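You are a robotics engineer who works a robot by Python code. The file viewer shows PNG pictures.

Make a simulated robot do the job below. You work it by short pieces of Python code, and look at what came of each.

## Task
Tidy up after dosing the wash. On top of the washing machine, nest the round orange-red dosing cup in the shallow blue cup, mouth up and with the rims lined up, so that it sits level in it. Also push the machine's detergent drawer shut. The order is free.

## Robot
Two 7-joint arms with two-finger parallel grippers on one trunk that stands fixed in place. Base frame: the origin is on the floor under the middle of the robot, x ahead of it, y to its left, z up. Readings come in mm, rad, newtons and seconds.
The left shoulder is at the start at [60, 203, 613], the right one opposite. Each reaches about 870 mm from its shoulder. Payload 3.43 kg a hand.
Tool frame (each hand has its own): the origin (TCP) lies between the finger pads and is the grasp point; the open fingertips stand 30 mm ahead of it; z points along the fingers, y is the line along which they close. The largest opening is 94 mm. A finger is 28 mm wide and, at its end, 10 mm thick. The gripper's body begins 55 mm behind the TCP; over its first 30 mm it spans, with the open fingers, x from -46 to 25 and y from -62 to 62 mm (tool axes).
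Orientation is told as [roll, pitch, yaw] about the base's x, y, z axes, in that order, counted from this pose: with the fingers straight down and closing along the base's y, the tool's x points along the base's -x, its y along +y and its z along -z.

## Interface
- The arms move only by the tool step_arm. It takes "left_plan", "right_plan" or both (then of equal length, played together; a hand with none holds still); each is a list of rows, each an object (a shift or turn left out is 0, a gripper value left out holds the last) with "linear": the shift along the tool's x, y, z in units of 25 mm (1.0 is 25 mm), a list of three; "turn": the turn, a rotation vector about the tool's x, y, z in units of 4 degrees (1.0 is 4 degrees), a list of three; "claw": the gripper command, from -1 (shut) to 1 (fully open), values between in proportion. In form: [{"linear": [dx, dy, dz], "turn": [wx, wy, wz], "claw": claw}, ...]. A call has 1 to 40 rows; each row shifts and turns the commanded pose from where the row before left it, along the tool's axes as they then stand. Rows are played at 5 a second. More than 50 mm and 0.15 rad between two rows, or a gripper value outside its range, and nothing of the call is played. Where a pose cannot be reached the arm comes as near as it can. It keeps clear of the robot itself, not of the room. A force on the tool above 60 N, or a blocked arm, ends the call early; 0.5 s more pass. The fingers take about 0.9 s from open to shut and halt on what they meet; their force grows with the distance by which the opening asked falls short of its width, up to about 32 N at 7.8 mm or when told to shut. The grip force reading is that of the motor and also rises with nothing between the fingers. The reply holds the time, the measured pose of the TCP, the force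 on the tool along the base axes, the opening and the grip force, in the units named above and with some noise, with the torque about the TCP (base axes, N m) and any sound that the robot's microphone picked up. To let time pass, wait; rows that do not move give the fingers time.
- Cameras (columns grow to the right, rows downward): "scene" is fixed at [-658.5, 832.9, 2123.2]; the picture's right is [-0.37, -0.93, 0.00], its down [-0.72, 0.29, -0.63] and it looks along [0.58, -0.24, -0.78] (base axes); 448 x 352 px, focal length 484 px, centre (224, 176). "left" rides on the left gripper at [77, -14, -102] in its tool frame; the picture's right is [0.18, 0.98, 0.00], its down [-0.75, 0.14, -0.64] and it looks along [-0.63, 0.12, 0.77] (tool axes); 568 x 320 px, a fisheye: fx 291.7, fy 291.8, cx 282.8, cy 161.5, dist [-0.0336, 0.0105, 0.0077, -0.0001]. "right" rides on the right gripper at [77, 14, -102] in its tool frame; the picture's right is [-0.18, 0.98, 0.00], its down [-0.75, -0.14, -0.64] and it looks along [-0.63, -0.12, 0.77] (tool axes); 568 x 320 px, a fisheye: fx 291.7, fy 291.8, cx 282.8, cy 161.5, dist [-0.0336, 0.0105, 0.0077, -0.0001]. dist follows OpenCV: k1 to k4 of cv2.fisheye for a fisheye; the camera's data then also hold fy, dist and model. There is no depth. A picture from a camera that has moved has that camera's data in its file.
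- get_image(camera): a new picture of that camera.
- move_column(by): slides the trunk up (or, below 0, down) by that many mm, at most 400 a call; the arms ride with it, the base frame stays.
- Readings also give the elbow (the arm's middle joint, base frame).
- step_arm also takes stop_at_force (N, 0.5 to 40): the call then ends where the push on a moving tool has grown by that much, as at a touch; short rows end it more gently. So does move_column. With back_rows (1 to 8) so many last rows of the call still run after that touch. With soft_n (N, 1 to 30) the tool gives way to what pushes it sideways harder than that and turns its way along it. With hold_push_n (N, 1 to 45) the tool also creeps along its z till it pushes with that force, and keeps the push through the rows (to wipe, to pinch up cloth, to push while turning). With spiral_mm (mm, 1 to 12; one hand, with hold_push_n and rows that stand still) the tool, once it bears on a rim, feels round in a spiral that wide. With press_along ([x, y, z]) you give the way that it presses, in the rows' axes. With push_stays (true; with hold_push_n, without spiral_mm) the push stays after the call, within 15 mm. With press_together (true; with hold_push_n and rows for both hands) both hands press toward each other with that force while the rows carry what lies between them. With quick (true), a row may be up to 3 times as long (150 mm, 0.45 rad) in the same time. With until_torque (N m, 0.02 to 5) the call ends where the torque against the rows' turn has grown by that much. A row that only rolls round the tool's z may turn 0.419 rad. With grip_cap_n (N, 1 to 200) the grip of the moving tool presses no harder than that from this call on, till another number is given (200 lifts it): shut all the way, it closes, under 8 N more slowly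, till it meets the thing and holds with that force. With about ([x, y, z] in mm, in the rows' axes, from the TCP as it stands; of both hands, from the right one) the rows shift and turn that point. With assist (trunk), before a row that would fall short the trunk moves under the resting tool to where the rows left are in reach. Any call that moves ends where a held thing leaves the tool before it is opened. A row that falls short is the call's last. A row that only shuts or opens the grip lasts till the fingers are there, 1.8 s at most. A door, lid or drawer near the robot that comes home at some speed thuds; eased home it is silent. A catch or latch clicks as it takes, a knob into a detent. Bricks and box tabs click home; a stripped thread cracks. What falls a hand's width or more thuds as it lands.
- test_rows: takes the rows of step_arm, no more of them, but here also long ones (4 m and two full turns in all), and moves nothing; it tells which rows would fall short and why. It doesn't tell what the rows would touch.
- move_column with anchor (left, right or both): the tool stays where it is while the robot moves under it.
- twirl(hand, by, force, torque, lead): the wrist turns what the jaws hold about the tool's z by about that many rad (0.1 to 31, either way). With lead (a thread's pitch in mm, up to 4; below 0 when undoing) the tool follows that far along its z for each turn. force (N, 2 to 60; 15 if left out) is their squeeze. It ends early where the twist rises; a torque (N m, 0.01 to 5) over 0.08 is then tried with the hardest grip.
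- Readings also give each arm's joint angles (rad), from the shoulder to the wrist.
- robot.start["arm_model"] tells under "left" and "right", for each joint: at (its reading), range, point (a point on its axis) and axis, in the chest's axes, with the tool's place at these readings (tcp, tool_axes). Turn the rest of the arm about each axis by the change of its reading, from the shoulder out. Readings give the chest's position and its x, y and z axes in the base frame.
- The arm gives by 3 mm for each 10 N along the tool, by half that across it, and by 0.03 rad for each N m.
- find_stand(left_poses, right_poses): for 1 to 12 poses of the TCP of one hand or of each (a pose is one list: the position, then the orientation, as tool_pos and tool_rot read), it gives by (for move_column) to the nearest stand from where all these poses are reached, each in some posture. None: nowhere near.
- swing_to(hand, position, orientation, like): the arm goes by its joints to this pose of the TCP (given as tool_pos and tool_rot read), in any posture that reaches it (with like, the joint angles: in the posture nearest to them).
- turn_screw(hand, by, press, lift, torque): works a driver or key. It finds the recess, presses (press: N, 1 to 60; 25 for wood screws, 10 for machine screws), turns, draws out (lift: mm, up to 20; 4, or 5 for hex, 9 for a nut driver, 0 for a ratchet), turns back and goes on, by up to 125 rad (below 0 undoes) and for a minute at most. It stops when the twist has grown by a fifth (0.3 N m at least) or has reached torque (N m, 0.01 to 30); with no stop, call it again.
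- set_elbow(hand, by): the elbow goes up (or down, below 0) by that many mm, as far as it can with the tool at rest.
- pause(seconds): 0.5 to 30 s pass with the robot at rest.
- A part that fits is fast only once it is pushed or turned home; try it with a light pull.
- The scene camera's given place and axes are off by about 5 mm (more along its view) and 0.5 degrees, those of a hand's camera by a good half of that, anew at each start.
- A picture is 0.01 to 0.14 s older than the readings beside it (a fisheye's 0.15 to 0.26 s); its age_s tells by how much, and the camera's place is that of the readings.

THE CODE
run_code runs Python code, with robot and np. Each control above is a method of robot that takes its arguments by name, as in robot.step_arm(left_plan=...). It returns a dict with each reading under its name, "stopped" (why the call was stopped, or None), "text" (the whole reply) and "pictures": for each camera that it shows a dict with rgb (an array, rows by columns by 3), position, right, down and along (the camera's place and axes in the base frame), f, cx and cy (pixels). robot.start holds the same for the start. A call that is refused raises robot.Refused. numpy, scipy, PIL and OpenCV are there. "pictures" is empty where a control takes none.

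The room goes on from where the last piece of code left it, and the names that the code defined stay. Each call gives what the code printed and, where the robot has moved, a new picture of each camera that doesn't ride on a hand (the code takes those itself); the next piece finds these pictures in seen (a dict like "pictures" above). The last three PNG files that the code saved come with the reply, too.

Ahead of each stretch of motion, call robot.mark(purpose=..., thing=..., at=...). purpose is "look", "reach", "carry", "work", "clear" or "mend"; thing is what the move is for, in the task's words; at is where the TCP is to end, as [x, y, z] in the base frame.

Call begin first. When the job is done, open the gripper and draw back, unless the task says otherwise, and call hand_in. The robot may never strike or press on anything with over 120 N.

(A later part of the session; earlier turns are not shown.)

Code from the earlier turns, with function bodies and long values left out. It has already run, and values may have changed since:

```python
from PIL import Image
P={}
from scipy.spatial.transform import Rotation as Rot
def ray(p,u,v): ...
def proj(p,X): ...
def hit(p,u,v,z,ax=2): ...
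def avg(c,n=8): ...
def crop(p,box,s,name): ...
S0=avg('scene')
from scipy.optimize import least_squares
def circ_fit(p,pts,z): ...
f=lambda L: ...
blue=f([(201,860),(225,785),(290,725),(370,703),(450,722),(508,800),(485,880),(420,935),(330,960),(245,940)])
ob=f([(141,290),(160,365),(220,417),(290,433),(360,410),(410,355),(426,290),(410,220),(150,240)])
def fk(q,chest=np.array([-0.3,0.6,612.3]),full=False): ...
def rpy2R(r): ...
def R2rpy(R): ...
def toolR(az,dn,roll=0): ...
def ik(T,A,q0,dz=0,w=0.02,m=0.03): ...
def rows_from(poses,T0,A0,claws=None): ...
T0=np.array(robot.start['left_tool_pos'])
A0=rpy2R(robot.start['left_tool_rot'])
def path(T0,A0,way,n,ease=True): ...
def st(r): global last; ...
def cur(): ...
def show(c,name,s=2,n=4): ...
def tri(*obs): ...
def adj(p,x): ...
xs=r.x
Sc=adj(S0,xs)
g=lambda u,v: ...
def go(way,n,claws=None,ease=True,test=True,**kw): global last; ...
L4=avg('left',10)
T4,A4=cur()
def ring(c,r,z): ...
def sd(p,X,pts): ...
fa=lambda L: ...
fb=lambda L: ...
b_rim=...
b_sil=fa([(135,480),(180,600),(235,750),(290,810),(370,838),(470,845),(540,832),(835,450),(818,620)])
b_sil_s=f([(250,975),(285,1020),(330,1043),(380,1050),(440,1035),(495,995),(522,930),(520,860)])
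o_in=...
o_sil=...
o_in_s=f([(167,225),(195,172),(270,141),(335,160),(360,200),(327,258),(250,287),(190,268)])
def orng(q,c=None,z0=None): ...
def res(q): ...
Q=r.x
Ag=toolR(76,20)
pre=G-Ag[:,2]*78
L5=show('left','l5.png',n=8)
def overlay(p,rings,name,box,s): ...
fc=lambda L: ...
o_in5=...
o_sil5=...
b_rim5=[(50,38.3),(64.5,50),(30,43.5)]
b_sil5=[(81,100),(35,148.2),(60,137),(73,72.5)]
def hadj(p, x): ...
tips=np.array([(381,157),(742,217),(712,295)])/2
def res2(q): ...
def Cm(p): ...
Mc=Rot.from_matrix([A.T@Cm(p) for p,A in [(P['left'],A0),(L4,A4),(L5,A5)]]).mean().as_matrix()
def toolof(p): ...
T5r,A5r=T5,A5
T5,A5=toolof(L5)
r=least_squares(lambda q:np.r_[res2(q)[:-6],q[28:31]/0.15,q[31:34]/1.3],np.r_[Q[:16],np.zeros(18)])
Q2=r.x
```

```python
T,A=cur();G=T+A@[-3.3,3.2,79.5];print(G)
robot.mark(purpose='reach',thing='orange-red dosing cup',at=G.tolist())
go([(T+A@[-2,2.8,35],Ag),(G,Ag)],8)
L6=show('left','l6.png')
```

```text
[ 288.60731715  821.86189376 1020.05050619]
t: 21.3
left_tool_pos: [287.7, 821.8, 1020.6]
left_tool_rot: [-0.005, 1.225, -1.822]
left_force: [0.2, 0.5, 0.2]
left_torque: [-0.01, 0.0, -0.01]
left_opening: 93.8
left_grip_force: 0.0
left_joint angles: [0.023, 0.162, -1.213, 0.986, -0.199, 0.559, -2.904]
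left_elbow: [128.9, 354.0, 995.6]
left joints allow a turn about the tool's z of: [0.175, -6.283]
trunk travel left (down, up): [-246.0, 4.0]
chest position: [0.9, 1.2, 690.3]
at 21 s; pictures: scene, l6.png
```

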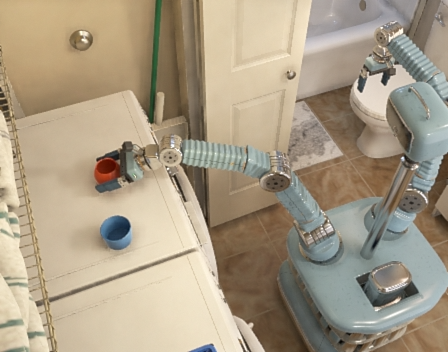

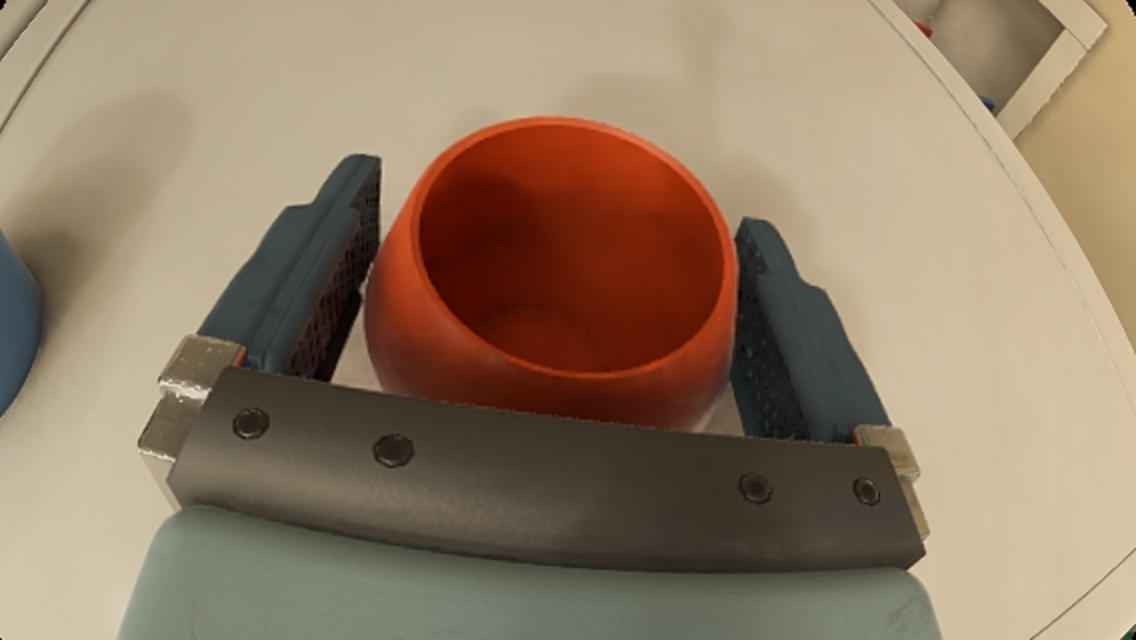

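```python
from scipy.ndimage import map_coordinates
def circ3(x,r,n=72):
    t=np.linspace(0,2*np.pi,n,endpoint=False);R=Rot.from_rotvec(np.radians([x[3],x[4],0])).as_matrix()
    return np.stack([r*np.cos(t),r*np.sin(t),0*t],1)@R.T+x[:3]
def rimfit(p,x0,r=27.8,w=6):
    p=hadj(p,Q2[16:22]);g=p['rgb'].astype(float)@[1,1,0];x=np.array(x0,float)
    for ww in [w,3,2]:
        uv=proj(p,circ3(x,r));tn=np.roll(uv,-1,0)-np.roll(uv,1,0);nn=np.stack([tn[:,1],-tn[:,0]],1);nn/=np.linalg.norm(nn,axis=1)[:,None]
        nn*=np.sign(((uv-uv.mean(0))*nn).sum(1))[:,None]
        s=np.arange(-ww,ww+.01,.1);pp=uv[:,None]+nn[:,None]*s[None,:,None]
        val=map_coordinates(g,[pp[...,1]-.5,pp[...,0]-.5],order=3);k=np.gradient(val,axis=1).argmax(1);e=uv+nn*s[k][:,None]
        rr=least_squares(lambda x:((proj(p,circ3(x,r))-e)*nn).sum(1),x,loss='soft_l1',f_scale=0.3);x=rr.x
    return x,np.median(np.abs(rr.fun))
x6,e=rimfit(L6,[288.5,823,1048,0,0]);T6,A6=toolof(L6);print(x6.round(1),e,T6,x6[:3]-T6)
if np.linalg.norm((x6[:3]-T6)-[0,0,28])<5:
    robot.mark(purpose='reach',thing='orange-red dosing cup',at=G.tolist())
    r=robot.step_arm(left_plan=[{'claw':-1}],grip_cap_n=14);last=r;print(r['text'])
    L7=show('left','l7.png')
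    x7,e=rimfit(L7,x6);T7,A7=toolof(L7);print(x7.round(1),e,T7,x7[:3]-T7)
```

```text
[ 287.8  820.5 1048.4   -0.1   -0.1] 0.10062046596480542 [ 288.26273226  822.75776023 1021.23504995] [-0.47933108 -2.28815351 27.13104909]
t: 22.4
left_tool_pos: [288.0, 821.7, 1020.5]
left_tool_rot: [-0.011, 1.221, -1.827]
left_force: [0.1, -0.2, 0.0]
left_mean force: [0.05, -0.13, 0.05]
left_torque: [0.0, -0.03, -0.01]
left_opening: 84.1
left_grip_force: 11.6
left_joint angles: [0.03, 0.164, -1.208, 0.981, -0.195, 0.564, -2.906]
left_elbow: [128.7, 353.4, 996.5]
right_tool_pos: [423.4, -202.3, 936.1]
right_tool_rot: [-0.001, 0.002, 0.0]
right_force: [-0.9, -0.4, 0.0]
right_mean force: [-0.09, -0.03, 0.05]
right_torque: [0.01, 0.0, -0.02]
right_opening: 94.1
right_grip_force: 0.0
right_joint angles: [-0.859, 0.175, -0.564, 1.246, -0.251, 1.843, 0.241]
right_elbow: [135.3, -265.5, 1021.4]
left joints allow a turn about the tool's z of: [0.175, -6.283]
trunk travel left (down, up): [-246.0, 4.0]
chest position: [0.9, 1.2, 690.3]
chest axes: [[1.0, 0.0, -0.0016], [0.0, 1.0, -0.0011], [0.0016, 0.0011, 1.0]]
[ 288.6  819.9 1048.    -0.1   -0.1] 0.12433972817637282 [ 288.71215004  822.27860185 1021.0895981 ] [-0.10280463 -2.38236594 26.94636159]
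at 22 s; pictures: scene, l7.png
```

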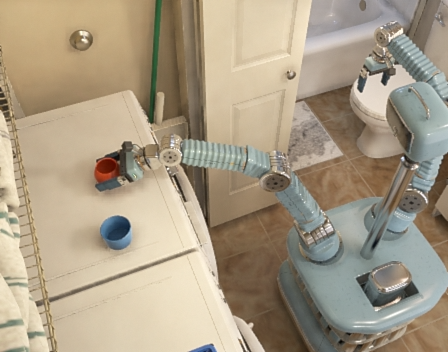

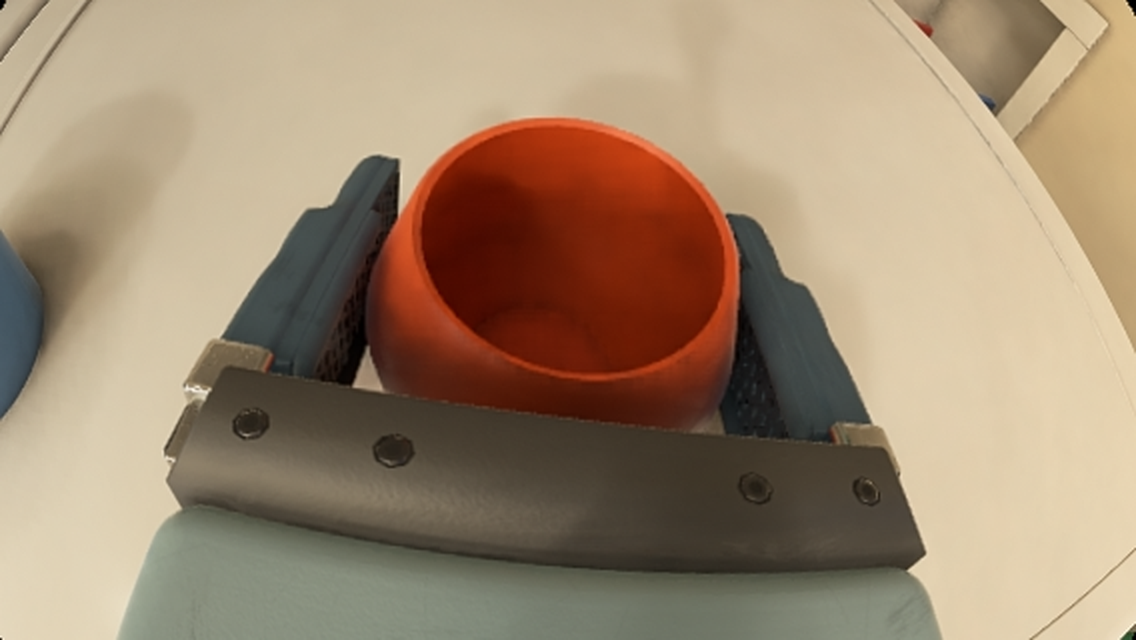

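```python
T,A=cur()
for az in [76,80,84,88]:
    Ab=toolR(az,20)
    ps=path(T,A,[(T+[-8,0,35],Ag),([215,830,1090],toolR((76+az)/2,20)),([140,843,1094],Ab),([85,851,1090],Ab)],16)
    print(az,robot.test_rows(left_plan=rows_from(ps+[([85,851,1045],Ab),(np.array([85,851,1050])-Ab[:,2]*90,Ab),([100,640,1110],Ab)],T,A))['text'])
print(np.array([p[0] for p in ps]).round())
```

```text
76 left hand would fall short: row 14, 15, 16, 18, 19 (row 14: joint 7 at its end (1 is at the shoulder); short by 6.0 mm and 0.0 rad; another posture of the arm reaches the last pose; with assist the robot looks for a place from which the rows are in reach)
80 left hand would fall short: row 18, 19 (row 18: joint 1, 3 at its end (1 is at the shoulder); short by 66.0 mm and 0.0 rad; another posture of the arm reaches the last pose; with assist the robot looks for a place from which the rows are in reach)
84 left hand would fall short: row 17, 18, 19 (row 17: joint 1, 7 at its end (1 is at the shoulder); short by 43.0 mm and 0.0 rad; another posture of the arm reaches the last pose; with assist the robot looks for a place from which the rows are in reach)
88 left hand would fall short: row 17, 18, 19 (row 17: joint 1, 7 at its end (1 is at the shoulder); short by 12.0 mm and 0.0 rad; another posture of the arm reaches the last pose; with assist the robot looks for a place from which the rows are in reach)
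[[ 287.  822. 1028.]
 [ 286.  821. 1038.]
 [ 282.  822. 1051.]
 [ 275.  822. 1063.]
 [ 262.  824. 1074.]
 [ 245.  826. 1082.]
 [ 224.  829. 1088.]
 [ 204.  832. 1092.]
 [ 184.  835. 1094.]
 [ 165.  839. 1095.]
 [ 147.  842. 1094.]
 [ 130.  845. 1093.]
 [ 115.  847. 1092.]
 [ 102.  849. 1091.]
 [  92.  850. 1091.]
 [  85.  851. 1090.]]
at 22 s; pictures: scene
```

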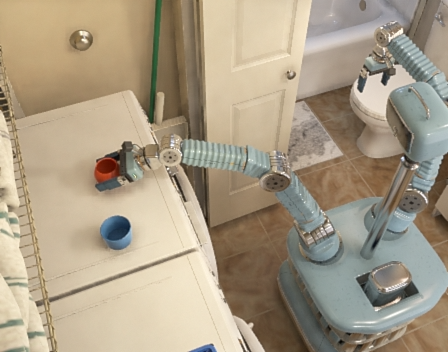

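```python
def carry(az,dn,zh,n=16):
    Ab=toolR(az,dn);Af=toolR(az,20)
    ps=path(T,A,[(T+[-10,0,30],toolR(76+(az-76)*.2,20)),([215,828,zh-6],toolR(76+(az-76)*.55,(20+dn)/2)),([140,842,zh+2],toolR(76+(az-76)*.85,dn)),([85,851,zh],Ab)],n)
    F=np.array([85,851,1050.])
    d=path(np.array([85,851,zh]),Ab,[(F,Af)],8,False)
    w=path(F,Af,[(F-Af[:,2]*90,Af),(F-Af[:,2]*90+[10,-110,0],Af)],10)
    return ps,d,w
for dn,zh in [(20,1084),(16,1085)]:
  for az in [88,92,96,100,105,110]:
    ps,d,w=carry(az,dn,zh)
    print(dn,az,robot.test_rows(left_plan=rows_from(ps+d+w,T,A))['text'][:170])
    qq=np.array(last['left_joint angles'])
    for i,(t,a) in enumerate(ps+d+w):
        qq,e,pts=ik(t,a,qq,78)
        if i in(15,23):print('     ',qq.round(2),round(e,2),pts[3].round())
```

```text
20 88 left hand would fall short: row 25, 26, 27, 28, 29 (row 25: joint 1, 7 at its end (1 is at the shoulder); short by 13.0 mm and 0.0 rad; another posture of the arm reaches
      [ 2.12  0.17  0.93  0.64 -0.47  0.84 -2.97] 0.0 [ 42. 395. 978.]
      [ 2.22  0.07  0.85  0.87 -0.29  0.67 -2.97] 0.6 [ 50. 372. 992.]
20 92 every row is in reach
      [ 1.49  0.13  0.07  0.64 -0.25  0.82 -2.97] 0.0 [ 66. 392. 980.]
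      [ 1.5   0.04  0.06  0.9  -0.26  0.65 -2.92] 0.0 [ 63. 366. 996.]
20 96 every row is in reach
      [ 0.91  0.17 -0.74  0.61 -0.03  0.84 -2.97] 0.0 [ 90. 395. 977.]
      [ 0.74  0.06 -0.75  0.89 -0.3   0.67 -2.83] 0.0 [ 77. 368. 994.]
20 100 every row is in reach
      [ 0.73  0.25 -1.13  0.57  0.15  0.87 -2.96] 0.0 [109. 401. 970.]
      [ 0.36  0.15 -1.28  0.86 -0.14  0.69 -2.83] 0.0 [103. 371. 990.]
20 105 every row is in reach
      [ 0.78  0.3  -1.15  0.49  0.12  0.94 -2.85] 0.0 [116. 413. 960.]
      [ 0.39  0.21 -1.33  0.82 -0.15  0.74 -2.74] 0.0 [119. 377. 983.]
20 110 every row is in reach
      [ 0.96  0.38 -1.11  0.3   0.16  1.07 -2.76] 0.0 [113. 438. 939.]
      [ 0.45  0.27 -1.34  0.76 -0.14  0.8  -2.66] 0.0 [133. 387. 974.]
16 88 left hand would fall short: row 23, 25, 26, 27, 28, 29 (row 23: joint 1, 7 at its end (1 is at the shoulder); short by 6.0 mm and 0.017 rad; another posture of the arm re
      [ 2.22  0.1   0.91  0.77 -0.35  0.68 -2.97] 0.27 [ 47. 378. 989.]
      [ 2.22  0.07  0.85  0.87 -0.29  0.67 -2.97] 0.6 [ 50. 372. 992.]
16 92 every row is in reach
      [ 1.12  0.07 -0.37  0.79 -0.18  0.66 -2.97] 0.0 [ 70. 373. 992.]
      [ 1.11  0.04 -0.37  0.9  -0.21  0.65 -2.95] 0.0 [ 67. 366. 996.]
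16 96 every row is in reach
      [ 0.51  0.14 -1.17  0.77 -0.    0.68 -2.97] 0.0 [ 97. 376. 988.]
      [ 0.39  0.11 -1.21  0.89 -0.12  0.66 -2.92] 0.0 [ 90. 367. 994.]
16 100 every row is in reach
      [ 0.49  0.19 -1.25  0.74 -0.04  0.71 -2.88] 0.0 [108. 380. 984.]
      [ 0.36  0.15 -1.3   0.86 -0.13  0.69 -2.83] 0.0 [104. 371. 990.]
16 105 every row is in reach
      [ 0.52  0.24 -1.28  0.68 -0.07  0.76 -2.78] 0.0 [121. 389. 976.]
      [ 0.39  0.21 -1.34  0.82 -0.14  0.74 -2.74] 0.0 [120. 377. 983.]
16 110 every row is in reach
      [ 0.6   0.3  -1.29  0.6  -0.06  0.84 -2.7 ] 0.0 [131. 401. 965.]
      [ 0.45  0.28 -1.35  0.76 -0.14  0.8  -2.66] 0.0 [134. 387. 974.]
at 22 s; pictures: scene
```

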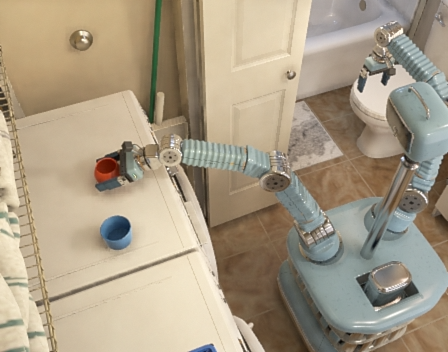

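```python
Af=toolR(100,20)
robot.mark(purpose='carry',thing='orange-red dosing cup',at=[84,850,1052])
go([(T+[-10,0,30],toolR(81,20)),([215,828,1079],toolR(89,20)),([140,842,1087],toolR(96.5,20)),([83.7,850,1084],Af)],18)
L8=show('left','l8.png');T8,A8=toolof(L8)
x8,e=rimfit(L8,[*(T8+[0,-2.3,27]),0,0]);print(x8.round(1),e,T8,x8[:3]-T8)
S8=adj(adj(avg('scene'),xs),Q2[22:28])
overlay(S8,[ring(Q2[1:3],Q2[3],Q2[0]+Q2[4]),ring(Q2[1:3],Q2[5],Q2[0]),circ3(x8,27.8)],'a.png',(85,185,165,260),12)
```

```text
t: 26.5
left_tool_pos: [82.0, 848.8, 1083.6]
left_tool_rot: [0.014, 1.222, -1.386]
left_force: [-0.5, -0.4, -0.3]
left_torque: [0.0, 0.0, -0.03]
left_opening: 84.1
left_grip_force: 11.7
left_joint angles: [0.738, 0.218, -1.08, 0.595, 0.101, 0.862, -2.951]
left_elbow: [108.8, 396.6, 974.0]
left joints allow a turn about the tool's z of: [0.0, -6.109]
trunk travel left (down, up): [-246.0, 4.0]
chest position: [0.7, 1.3, 690.3]
[  83.6  846.7 1113.4   -1.1    2.1] 0.4478024112191047 [  83.63839289  850.55000033 1083.51782413] [ 0.00991616 -3.86163708 29.86781079]
at 26 s; pictures: scene, l8.png, a.png
```

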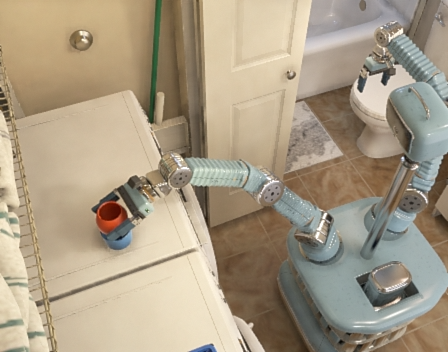

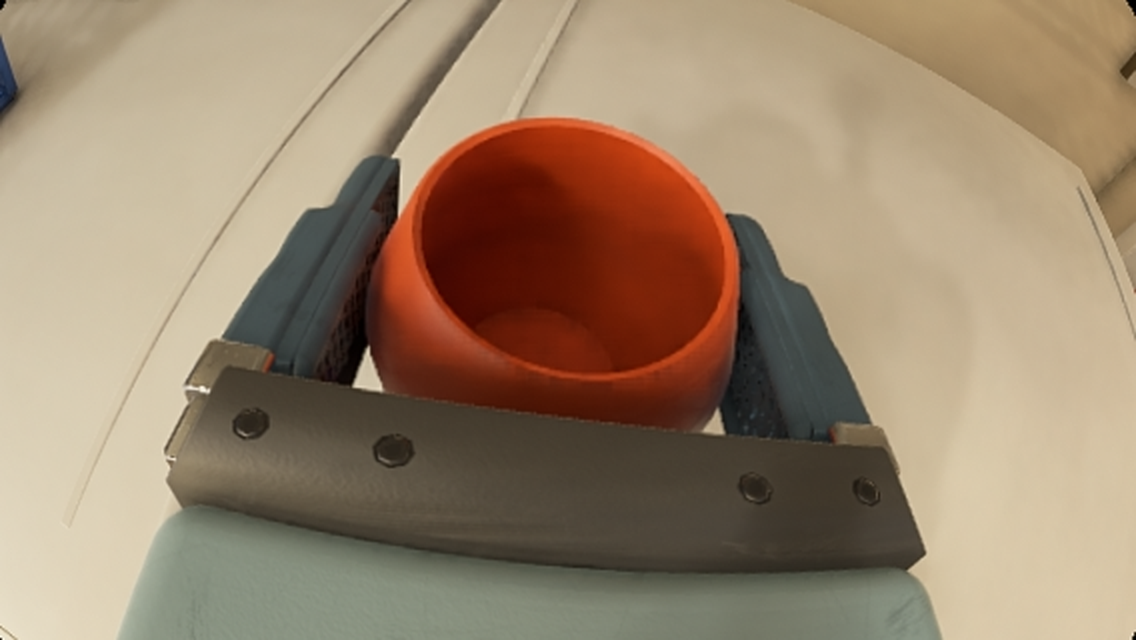

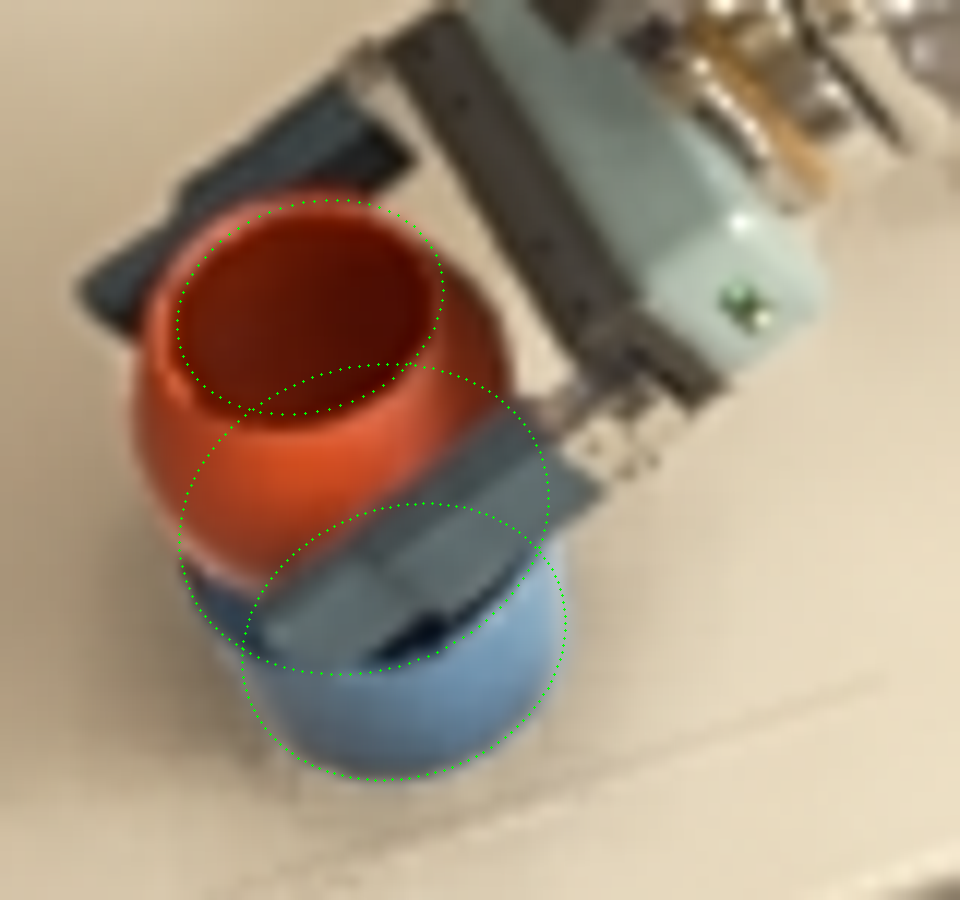

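```python
rel=A7.T@(x7[:3]-T7);c8=T8+A8@rel;print(c8,'tilt',np.degrees(A8@A7.T@[0,0,1])[:2])
fd=lambda L:[(85+u/12,185+v/12) for u,v in L]
print(circ_fit(S8,fd([(172,340),(205,262),(320,214),(400,240),(434,305),(395,385),(285,430),(200,402)]),c8[2]))
print(circ_fit(S8,o_in_s,x6[2]),x6[:3]);print(circ_fit(S8,blue,x6[2]-69+52.2))
d=np.hstack([L7['rgb'][45:225,170:390],L8['rgb'][45:225,170:390]]);Image.fromarray(d).resize((1320,540),Image.BICUBIC).save('a.png')
```

```text
[  84.31915077  848.28620163 1110.46600447] tilt [-0.40192572 -0.09250403]
(array([ 82.8, 849.1,  27.3]), np.float64(0.2))
(array([288.3, 823.3,  27.2]), np.float64(0.5)) [ 287.78340118  820.46960672 1048.36609904]
(array([ 84.7, 849.2,  40.1]), np.float64(1.4))
at 26 s; pictures: a.png
```

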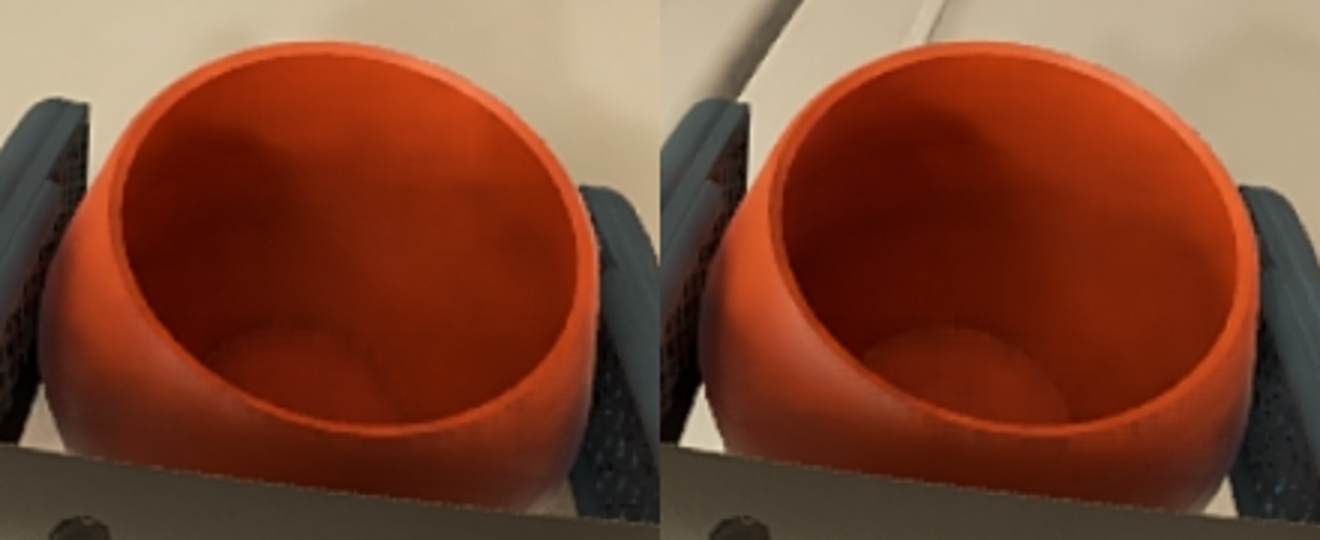

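```python
dz=[3,4,4,4,3,3,2]+[1.2]*16
rows=[{'linear':(Af.T@np.array([1.8/4 if i<4 else 0,0,-d])/25).tolist()} for i,d in enumerate(dz)]
t=robot.test_rows(left_plan=rows)['text'];print(t)
if t.startswith('every'):
    robot.mark(purpose='carry',thing='orange-red dosing cup',at=[85,850,1053])
    r=robot.step_arm(left_plan=rows,stop_at_force=3);last=r;print(r['text'])
    L9=show('left','l9.png');T9,A9=toolof(L9);print(T9,'tilt',np.degrees(A9@A7.T@[0,0,1])[:2])
    S9=adj(adj(avg('scene'),xs),Q2[22:28])
    overlay(S9,[ring(Q2[1:3],Q2[5],Q2[0])],'a.png',(85,185,165,260),12)
```

```text
every row is in reach
t: 29.4
left_tool_pos: [86.1, 848.9, 1058.2]
left_tool_rot: [0.014, 1.222, -1.386]
left_force: [-0.4, -1.5, 1.1]
left_torque: [-0.01, 0.01, 0.01]
left_opening: 84.1
left_grip_force: 11.5
left_joint angles: [0.421, 0.157, -1.262, 0.813, -0.075, 0.721, -2.871]
left_elbow: [105.4, 372.6, 987.5]
right_tool_pos: [423.3, -202.3, 936.1]
right_tool_rot: [-0.001, 0.002, 0.0]
right_force: [-0.5, -0.5, 0.0]
right_torque: [0.03, -0.05, -0.02]
right_opening: 94.1
right_grip_force: 0.1
right_joint angles: [-0.859, 0.176, -0.564, 1.246, -0.25, 1.843, 0.239]
right_elbow: [135.3, -265.5, 1021.4]
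left joints allow a turn about the tool's z of: [0.175, -6.283]
trunk travel left (down, up): [-246.0, 4.0]
chest position: [0.7, 1.2, 690.3]
chest axes: [[1.0, 0.0, -0.0012], [0.0, 1.0, -0.0012], [0.0012, 0.0012, 1.0]]
stopped in row 12 (left hand): the force on the tool changed by as much as was asked; the commanded pose now lies on the row's line, as far along as the tool got
[  85.40970405  849.70472996 1057.65315359] tilt [-0.3304837 -0.1230963]
at 29 s; pictures: scene, l9.png, a.png
```

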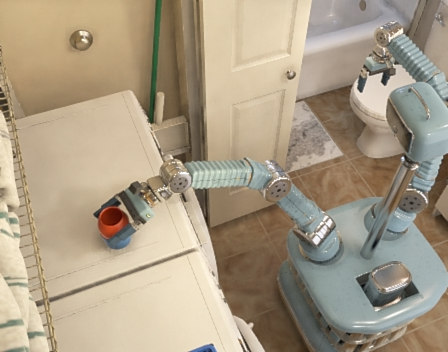

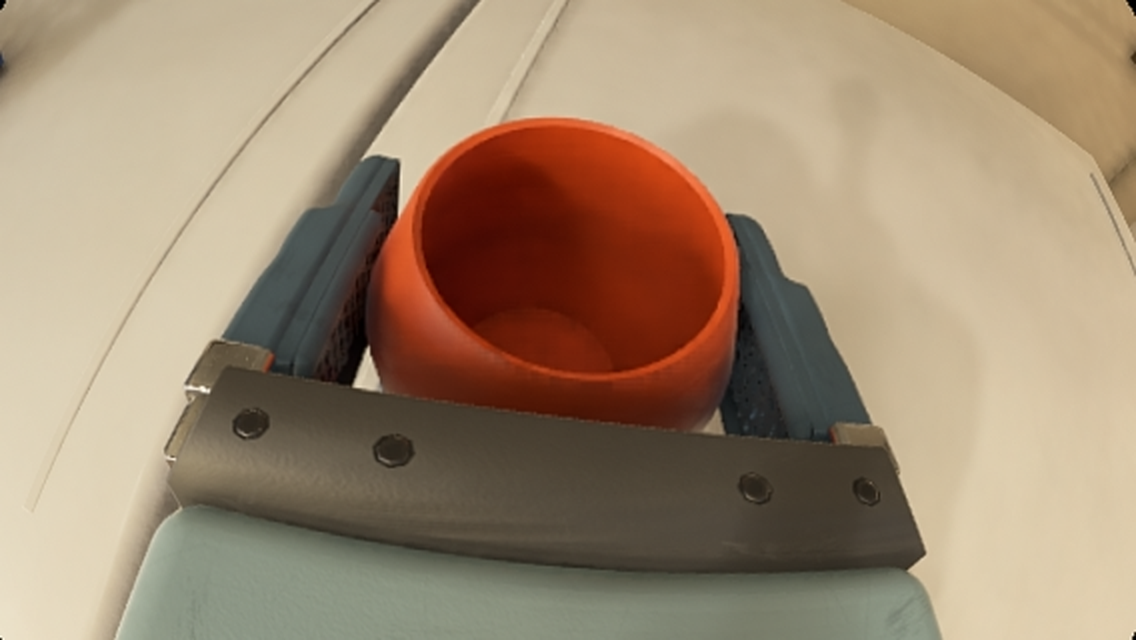

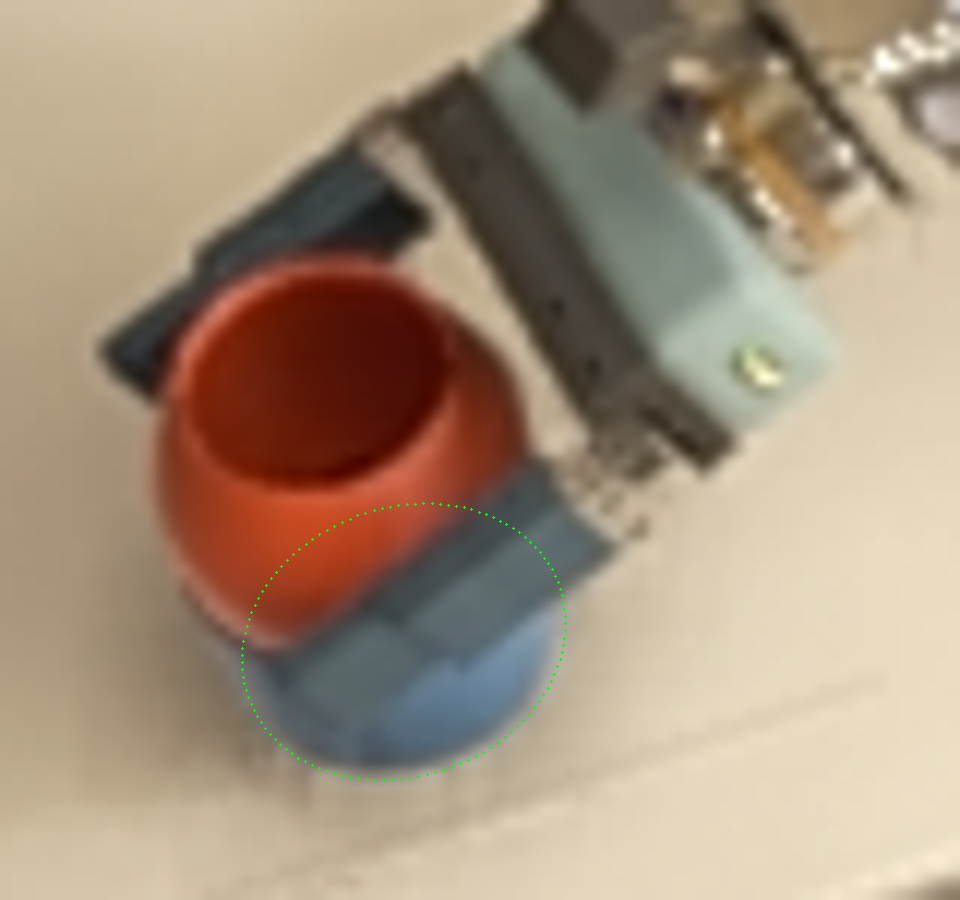

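```python
r=robot.pause(seconds=0.6);last=r;print([l for l in r['text'].split('\n') if l.startswith('left')])
S9=adj(adj(avg('scene',12),xs),Q2[22:28])
b=(95,205,140,255)
d=np.hstack([np.array(crop(p,b,10,'t.png')) for p in (S0,S8,S9)]);Image.fromarray(d).save('a.png')
for p in (S0,S8,S9):
    g=p['rgb'].astype(float);g=g[...,2]-g[...,0];print(g[245:254,117].round(),g[241,126:135].round())
import os;os.remove('t.png')
```

```text
['left_tool_pos: [86.3, 848.9, 1058.2]', 'left_tool_rot: [0.014, 1.222, -1.386]', 'left_force: [0.2, 0.5, -0.3]', 'left_mean force: [0.29, -0.26, 0.4]', 'left_torque: [-0.03, 0.0, -0.02]', 'left_opening: 84.1', 'left_grip_force: 12.0', 'left_joint angles: [0.421, 0.157, -1.262, 0.813, -0.075, 0.721, -2.871]', 'left_elbow: [105.4, 372.6, 987.5]']
[ 37.  33.  29.  20.   1. -22. -36. -41. -42.] [ 59.  57.  53.  44.  23.  -5. -27. -38. -41.]
[ 36.  34.  30.  20.   1. -21. -34. -40. -41.] [ 60.  57.  53.  44.  24.  -3. -25. -37. -40.]
[ 33.  31.  24.   7. -16. -33. -40. -41. -42.] [ 52.  50.  39.  20.  -5. -27. -37. -39. -40.]
at 30 s; pictures: scene, a.png
```

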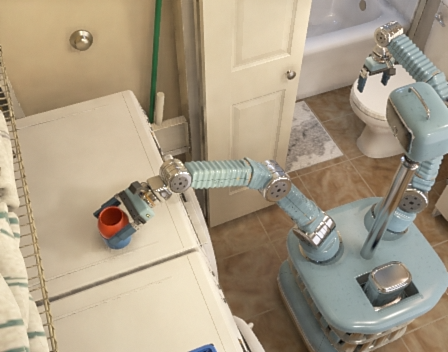

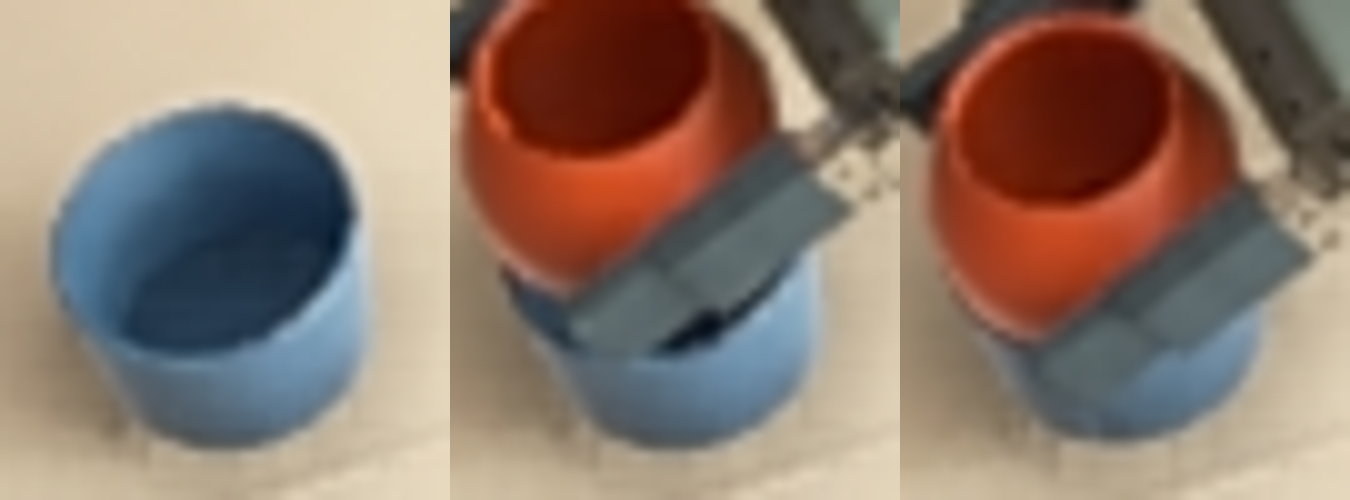

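```python
rows=[{'linear':(Af.T@np.array([0,0,-0.7])/25).tolist()} for i in range(8)]
robot.mark(purpose='work',thing='orange-red dosing cup',at=[86,849,1056])
r=robot.step_arm(left_plan=rows,stop_at_force=6);last=r;print([l for l in r['text'].split('\n') if not l.startswith('right')])
L10=show('left','l10.png');T10,A10=toolof(L10);print(T10,'tilt',np.degrees(A10@A7.T@[0,0,1])[:2])
S10=adj(adj(avg('scene',12),xs),Q2[22:28])
g=S10['rgb'].astype(float);g=g[...,2]-g[...,0];print(g[245:254,117].round(),g[241,126:135].round())
```

```text
['t: 31.5', 'left_tool_pos: [85.8, 849.3, 1057.9]', 'left_tool_rot: [0.011, 1.223, -1.39]', 'left_force: [0.7, -0.3, -0.3]', 'left_torque: [0.02, -0.03, -0.02]', 'left_opening: 83.5', 'left_grip_force: 12.5', 'left_joint angles: [0.431, 0.159, -1.255, 0.812, -0.07, 0.721, -2.875]', 'left_elbow: [104.3, 374.2, 983.5]', "left joints allow a turn about the tool's z of: [0.175, -6.283]", 'trunk travel left (down, up): [-246.0, 4.0]', 'chest position: [0.7, 1.2, 690.2]', 'chest axes: [[1.0, 0.0, -0.0013], [0.0, 1.0, -0.0011], [0.0013, 0.0011, 1.0]]', "stopped in row 5 (left hand): the force on the tool changed by as much as was asked; the commanded pose now lies on the row's line, as far along as the tool got"]
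[  85.21017967  850.16634324 1057.32792619] tilt [-0.31160174 -0.10310211]
[ 33.  32.  26.  12.  -9. -30. -39. -41. -43.] [ 52.  49.  38.  18.  -7. -28. -37. -40. -40.]
at 31 s; pictures: scene, l10.png
```

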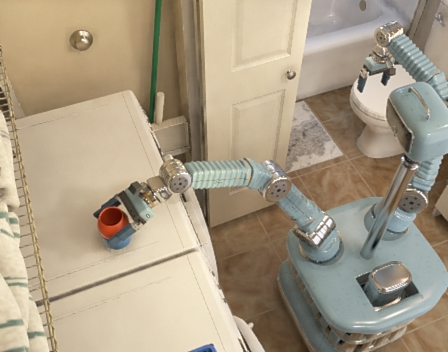

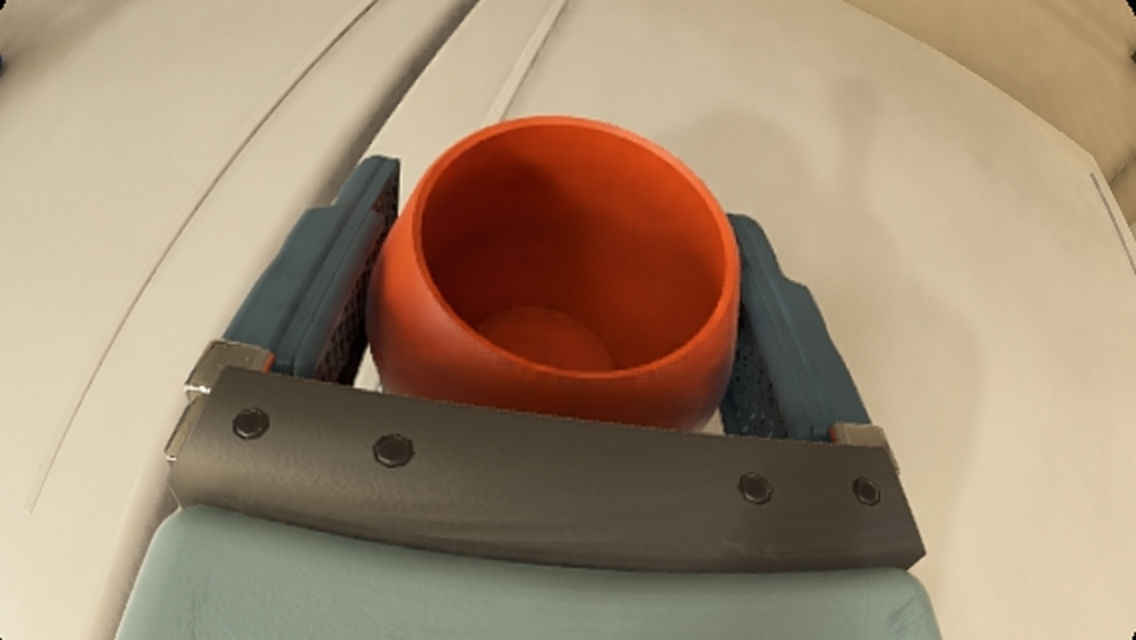

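```python
T,A=cur();steps=[4,8,13,18,22,22,18,10,5]
rows=[{'claw':1}]+[{'linear':[0,0,-d/25]} for d in steps]
t=robot.test_rows(left_plan=rows)['text'];print(t)
if t.startswith('every'):
    robot.mark(purpose='clear',thing='orange-red dosing cup',at=(T-Af[:,2]*sum(steps)).tolist())
    r=robot.step_arm(left_plan=rows);last=r;print([l for l in r['text'].split('\n') if not l.startswith('right')])
    L11=show('left','l11.png',n=8)
    S11=adj(adj(avg('scene',12),xs),Q2[22:28]);crop(S11,(85,185,165,260),12,'a.png')
    crop(L11,(220,0,350,150),7,'b.png')
```

```text
every row is in reach
['t: 34.2', 'left_tool_pos: [104.1, 738.6, 1099.1]', 'left_tool_rot: [0.018, 1.223, -1.377]', 'left_force: [-0.4, -0.7, 0.0]', 'left_torque: [0.02, -0.04, 0.02]', 'left_opening: 94.0', 'left_grip_force: 0.1', 'left_joint angles: [0.147, -0.319, -0.496, 1.14, -1.361, 1.138, -2.299]', 'left_elbow: [-19.5, 321.4, 1004.1]', "left joints allow a turn about the tool's z of: [0.698, -5.411]", 'trunk travel left (down, up): [-246.0, 4.0]', 'chest position: [0.5, 1.0, 690.2]', 'chest axes: [[1.0, 0.0, -0.0011], [0.0, 1.0, -0.0009], [0.0011, 0.0009, 1.0]]']
at 34 s; pictures: scene, l11.png, a.png, b.png
```

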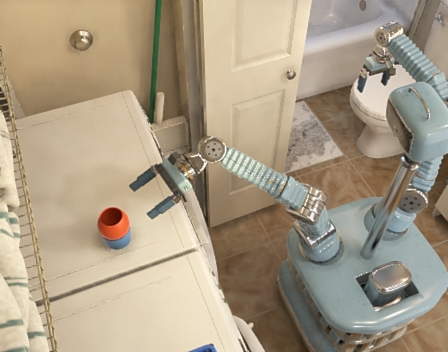

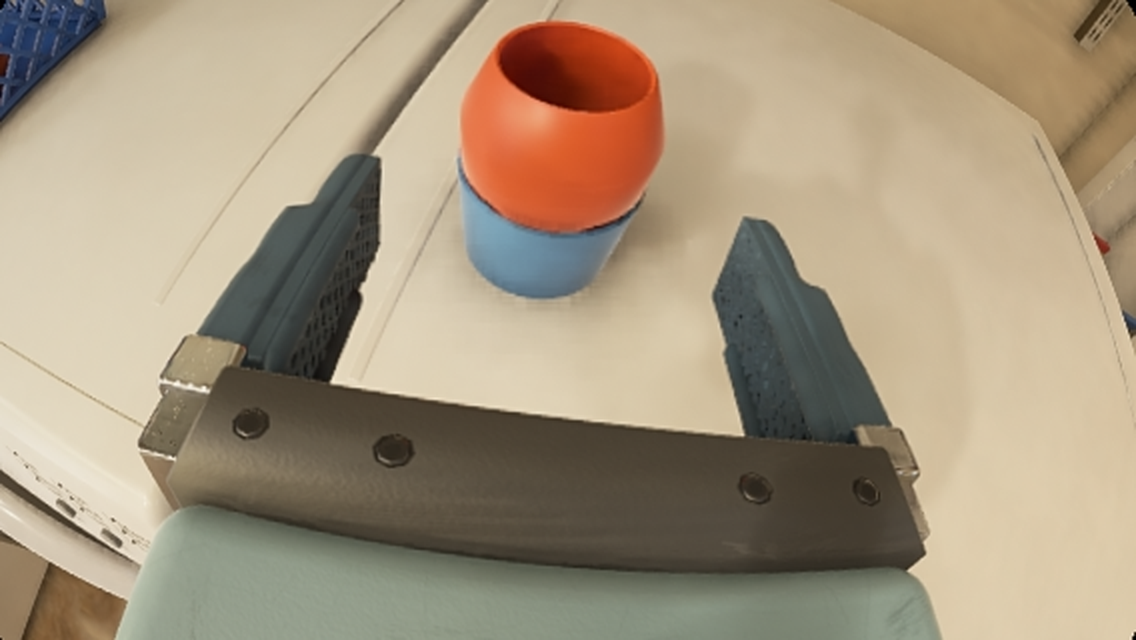

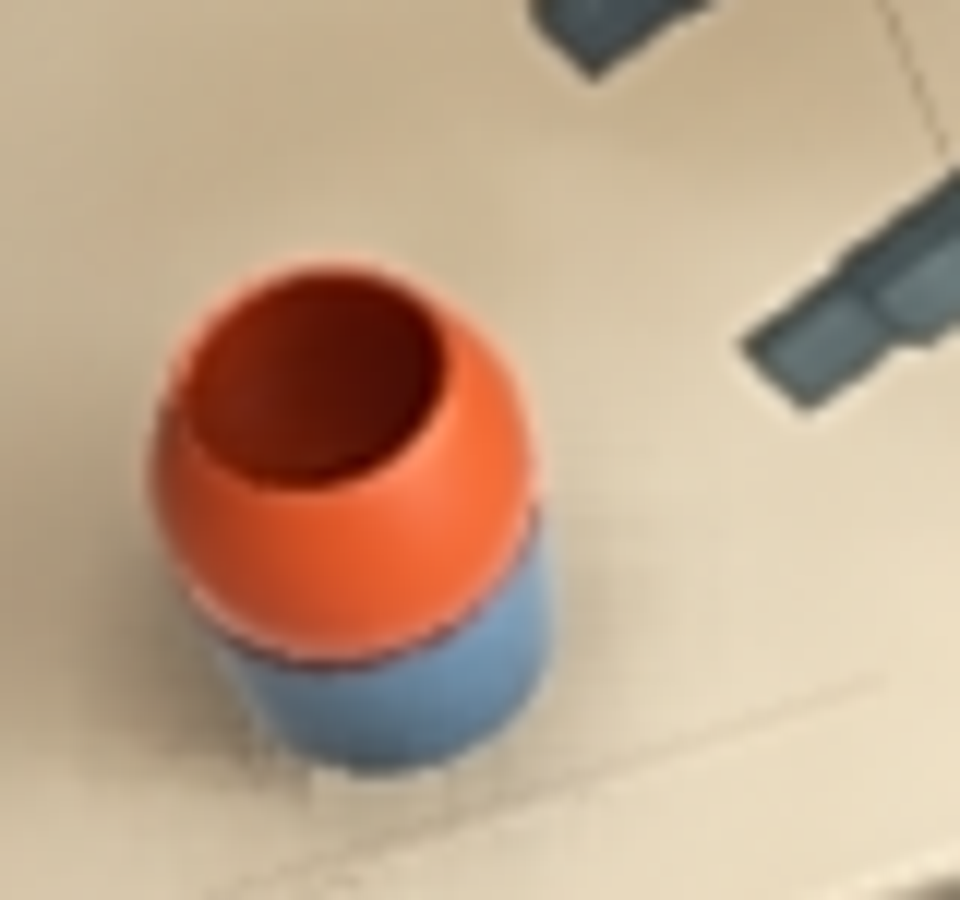

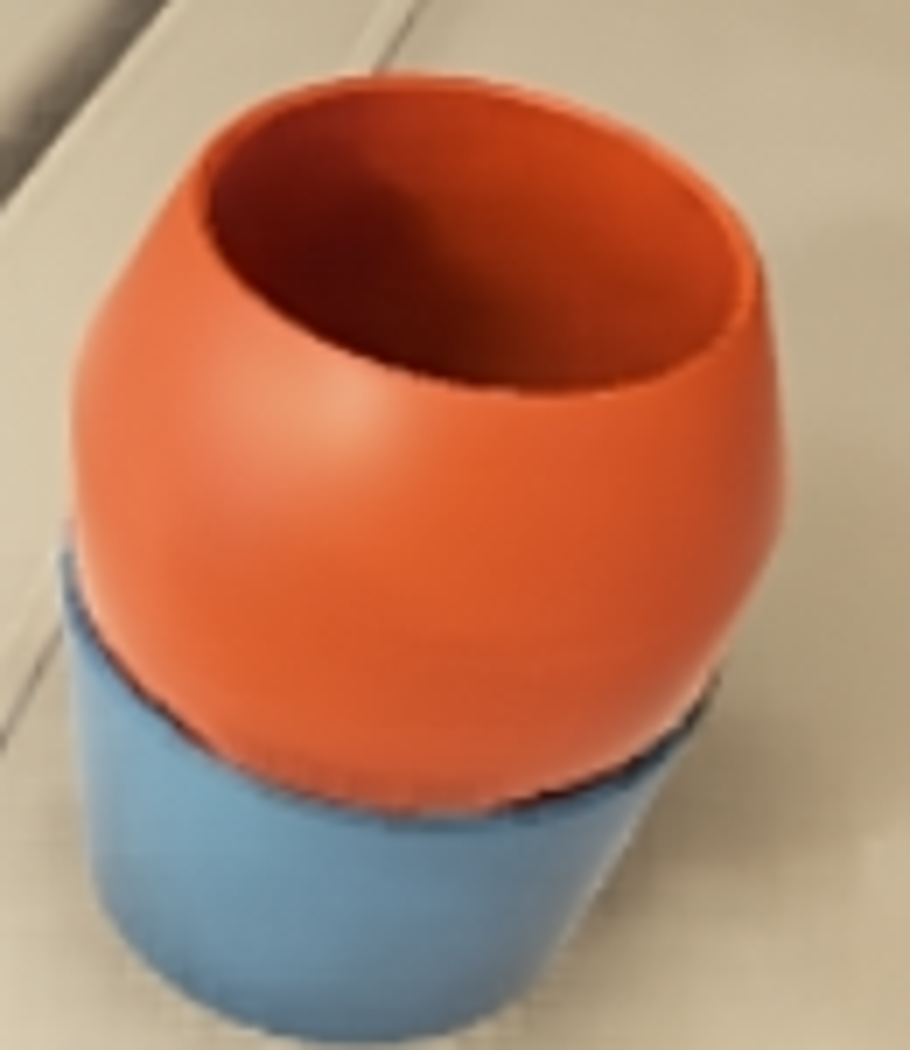

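```python
fe=lambda L:[(220+u/7,v/7) for u,v in L]
Lh=hadj(L11,Q2[16:22])
oi=fe([(206,190),(235,128),(310,93),(410,85),(540,108),(660,170),(725,235),(741,285),(715,345),(640,383),(550,394),(430,377),(310,328),(230,255)])
ois=fd([(186,400),(220,320),(330,271),(410,295),(444,365),(405,445),(300,490),(215,460)])
brim=fe([(60,570),(72,625),(150,718),(270,795),(430,829),(560,820),(650,777),(712,705)])
bsil=fe([(78,750),(95,890),(160,980),(260,1032),(370,1046),(480,1022),(560,950),(630,840)])
bs=fd([(250,705),(300,755),(375,772),(460,757),(525,705),(553,630)])
r=least_squares(lambda x:np.r_[sd(Lh,circ3(x,27.8),oi),.7*sd(S11,circ3(x,27.5),ois)],[85,849,1085,0,0]);print('orange rim',r.x.round(1),np.abs(r.fun).max())
def rb(x):
    rim=ring(x,40.5,x[2]);B=np.vstack([rim,ring(x,36.6,x[2]-52.2)]);return np.r_[sd(Lh,rim,brim),sd(Lh,B,bsil),.7*sd(S11,B,bs)]
r=least_squares(rb,[85,849,1031]);print('blue rim',r.x.round(1),np.abs(r.fun).max())
crop(S11,(140,150,260,280),8,'a.png')
```

```text
orange rim [  86.2  848.4 1083.8   -0.3    1.5] 0.7867506210102135
blue rim [  86.7  848.9 1031.2] 0.9938864543958061
at 34 s; pictures: a.png
```

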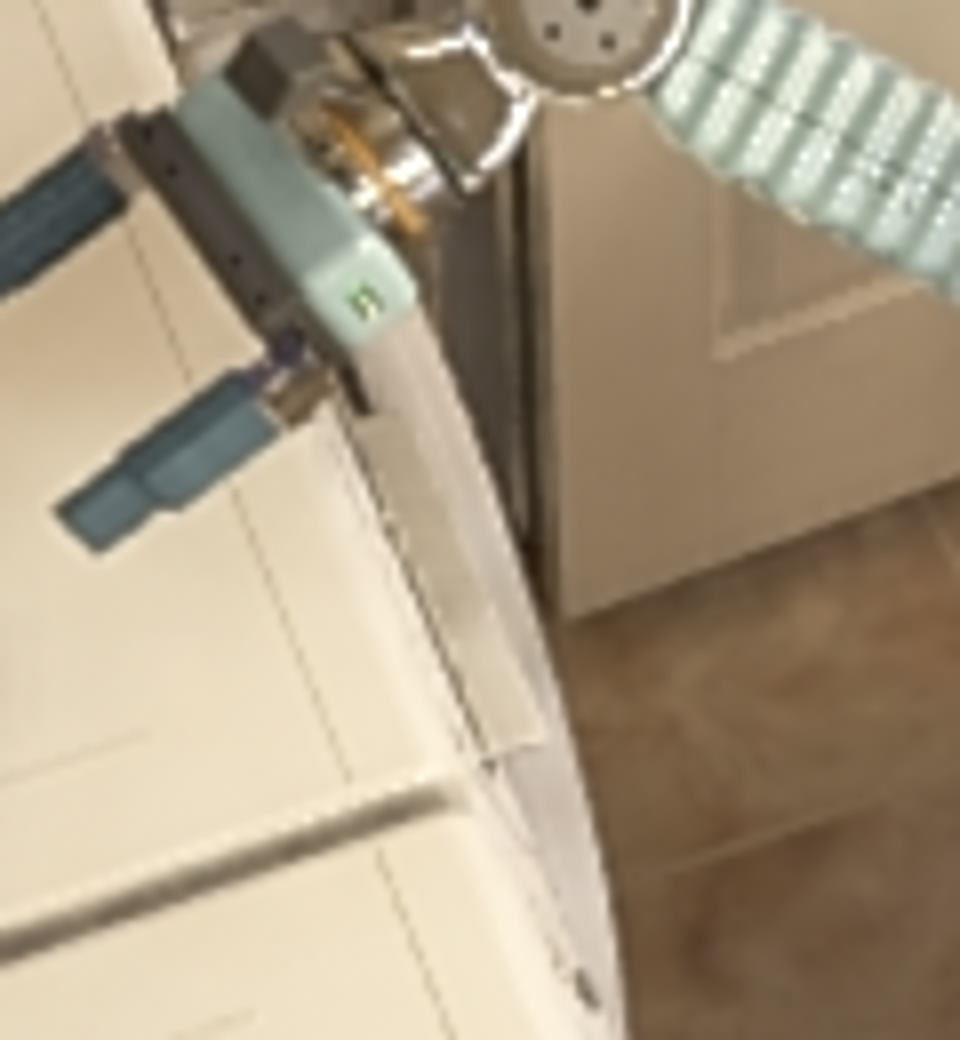

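Request:
hand_in()

```text
Handed in.
```

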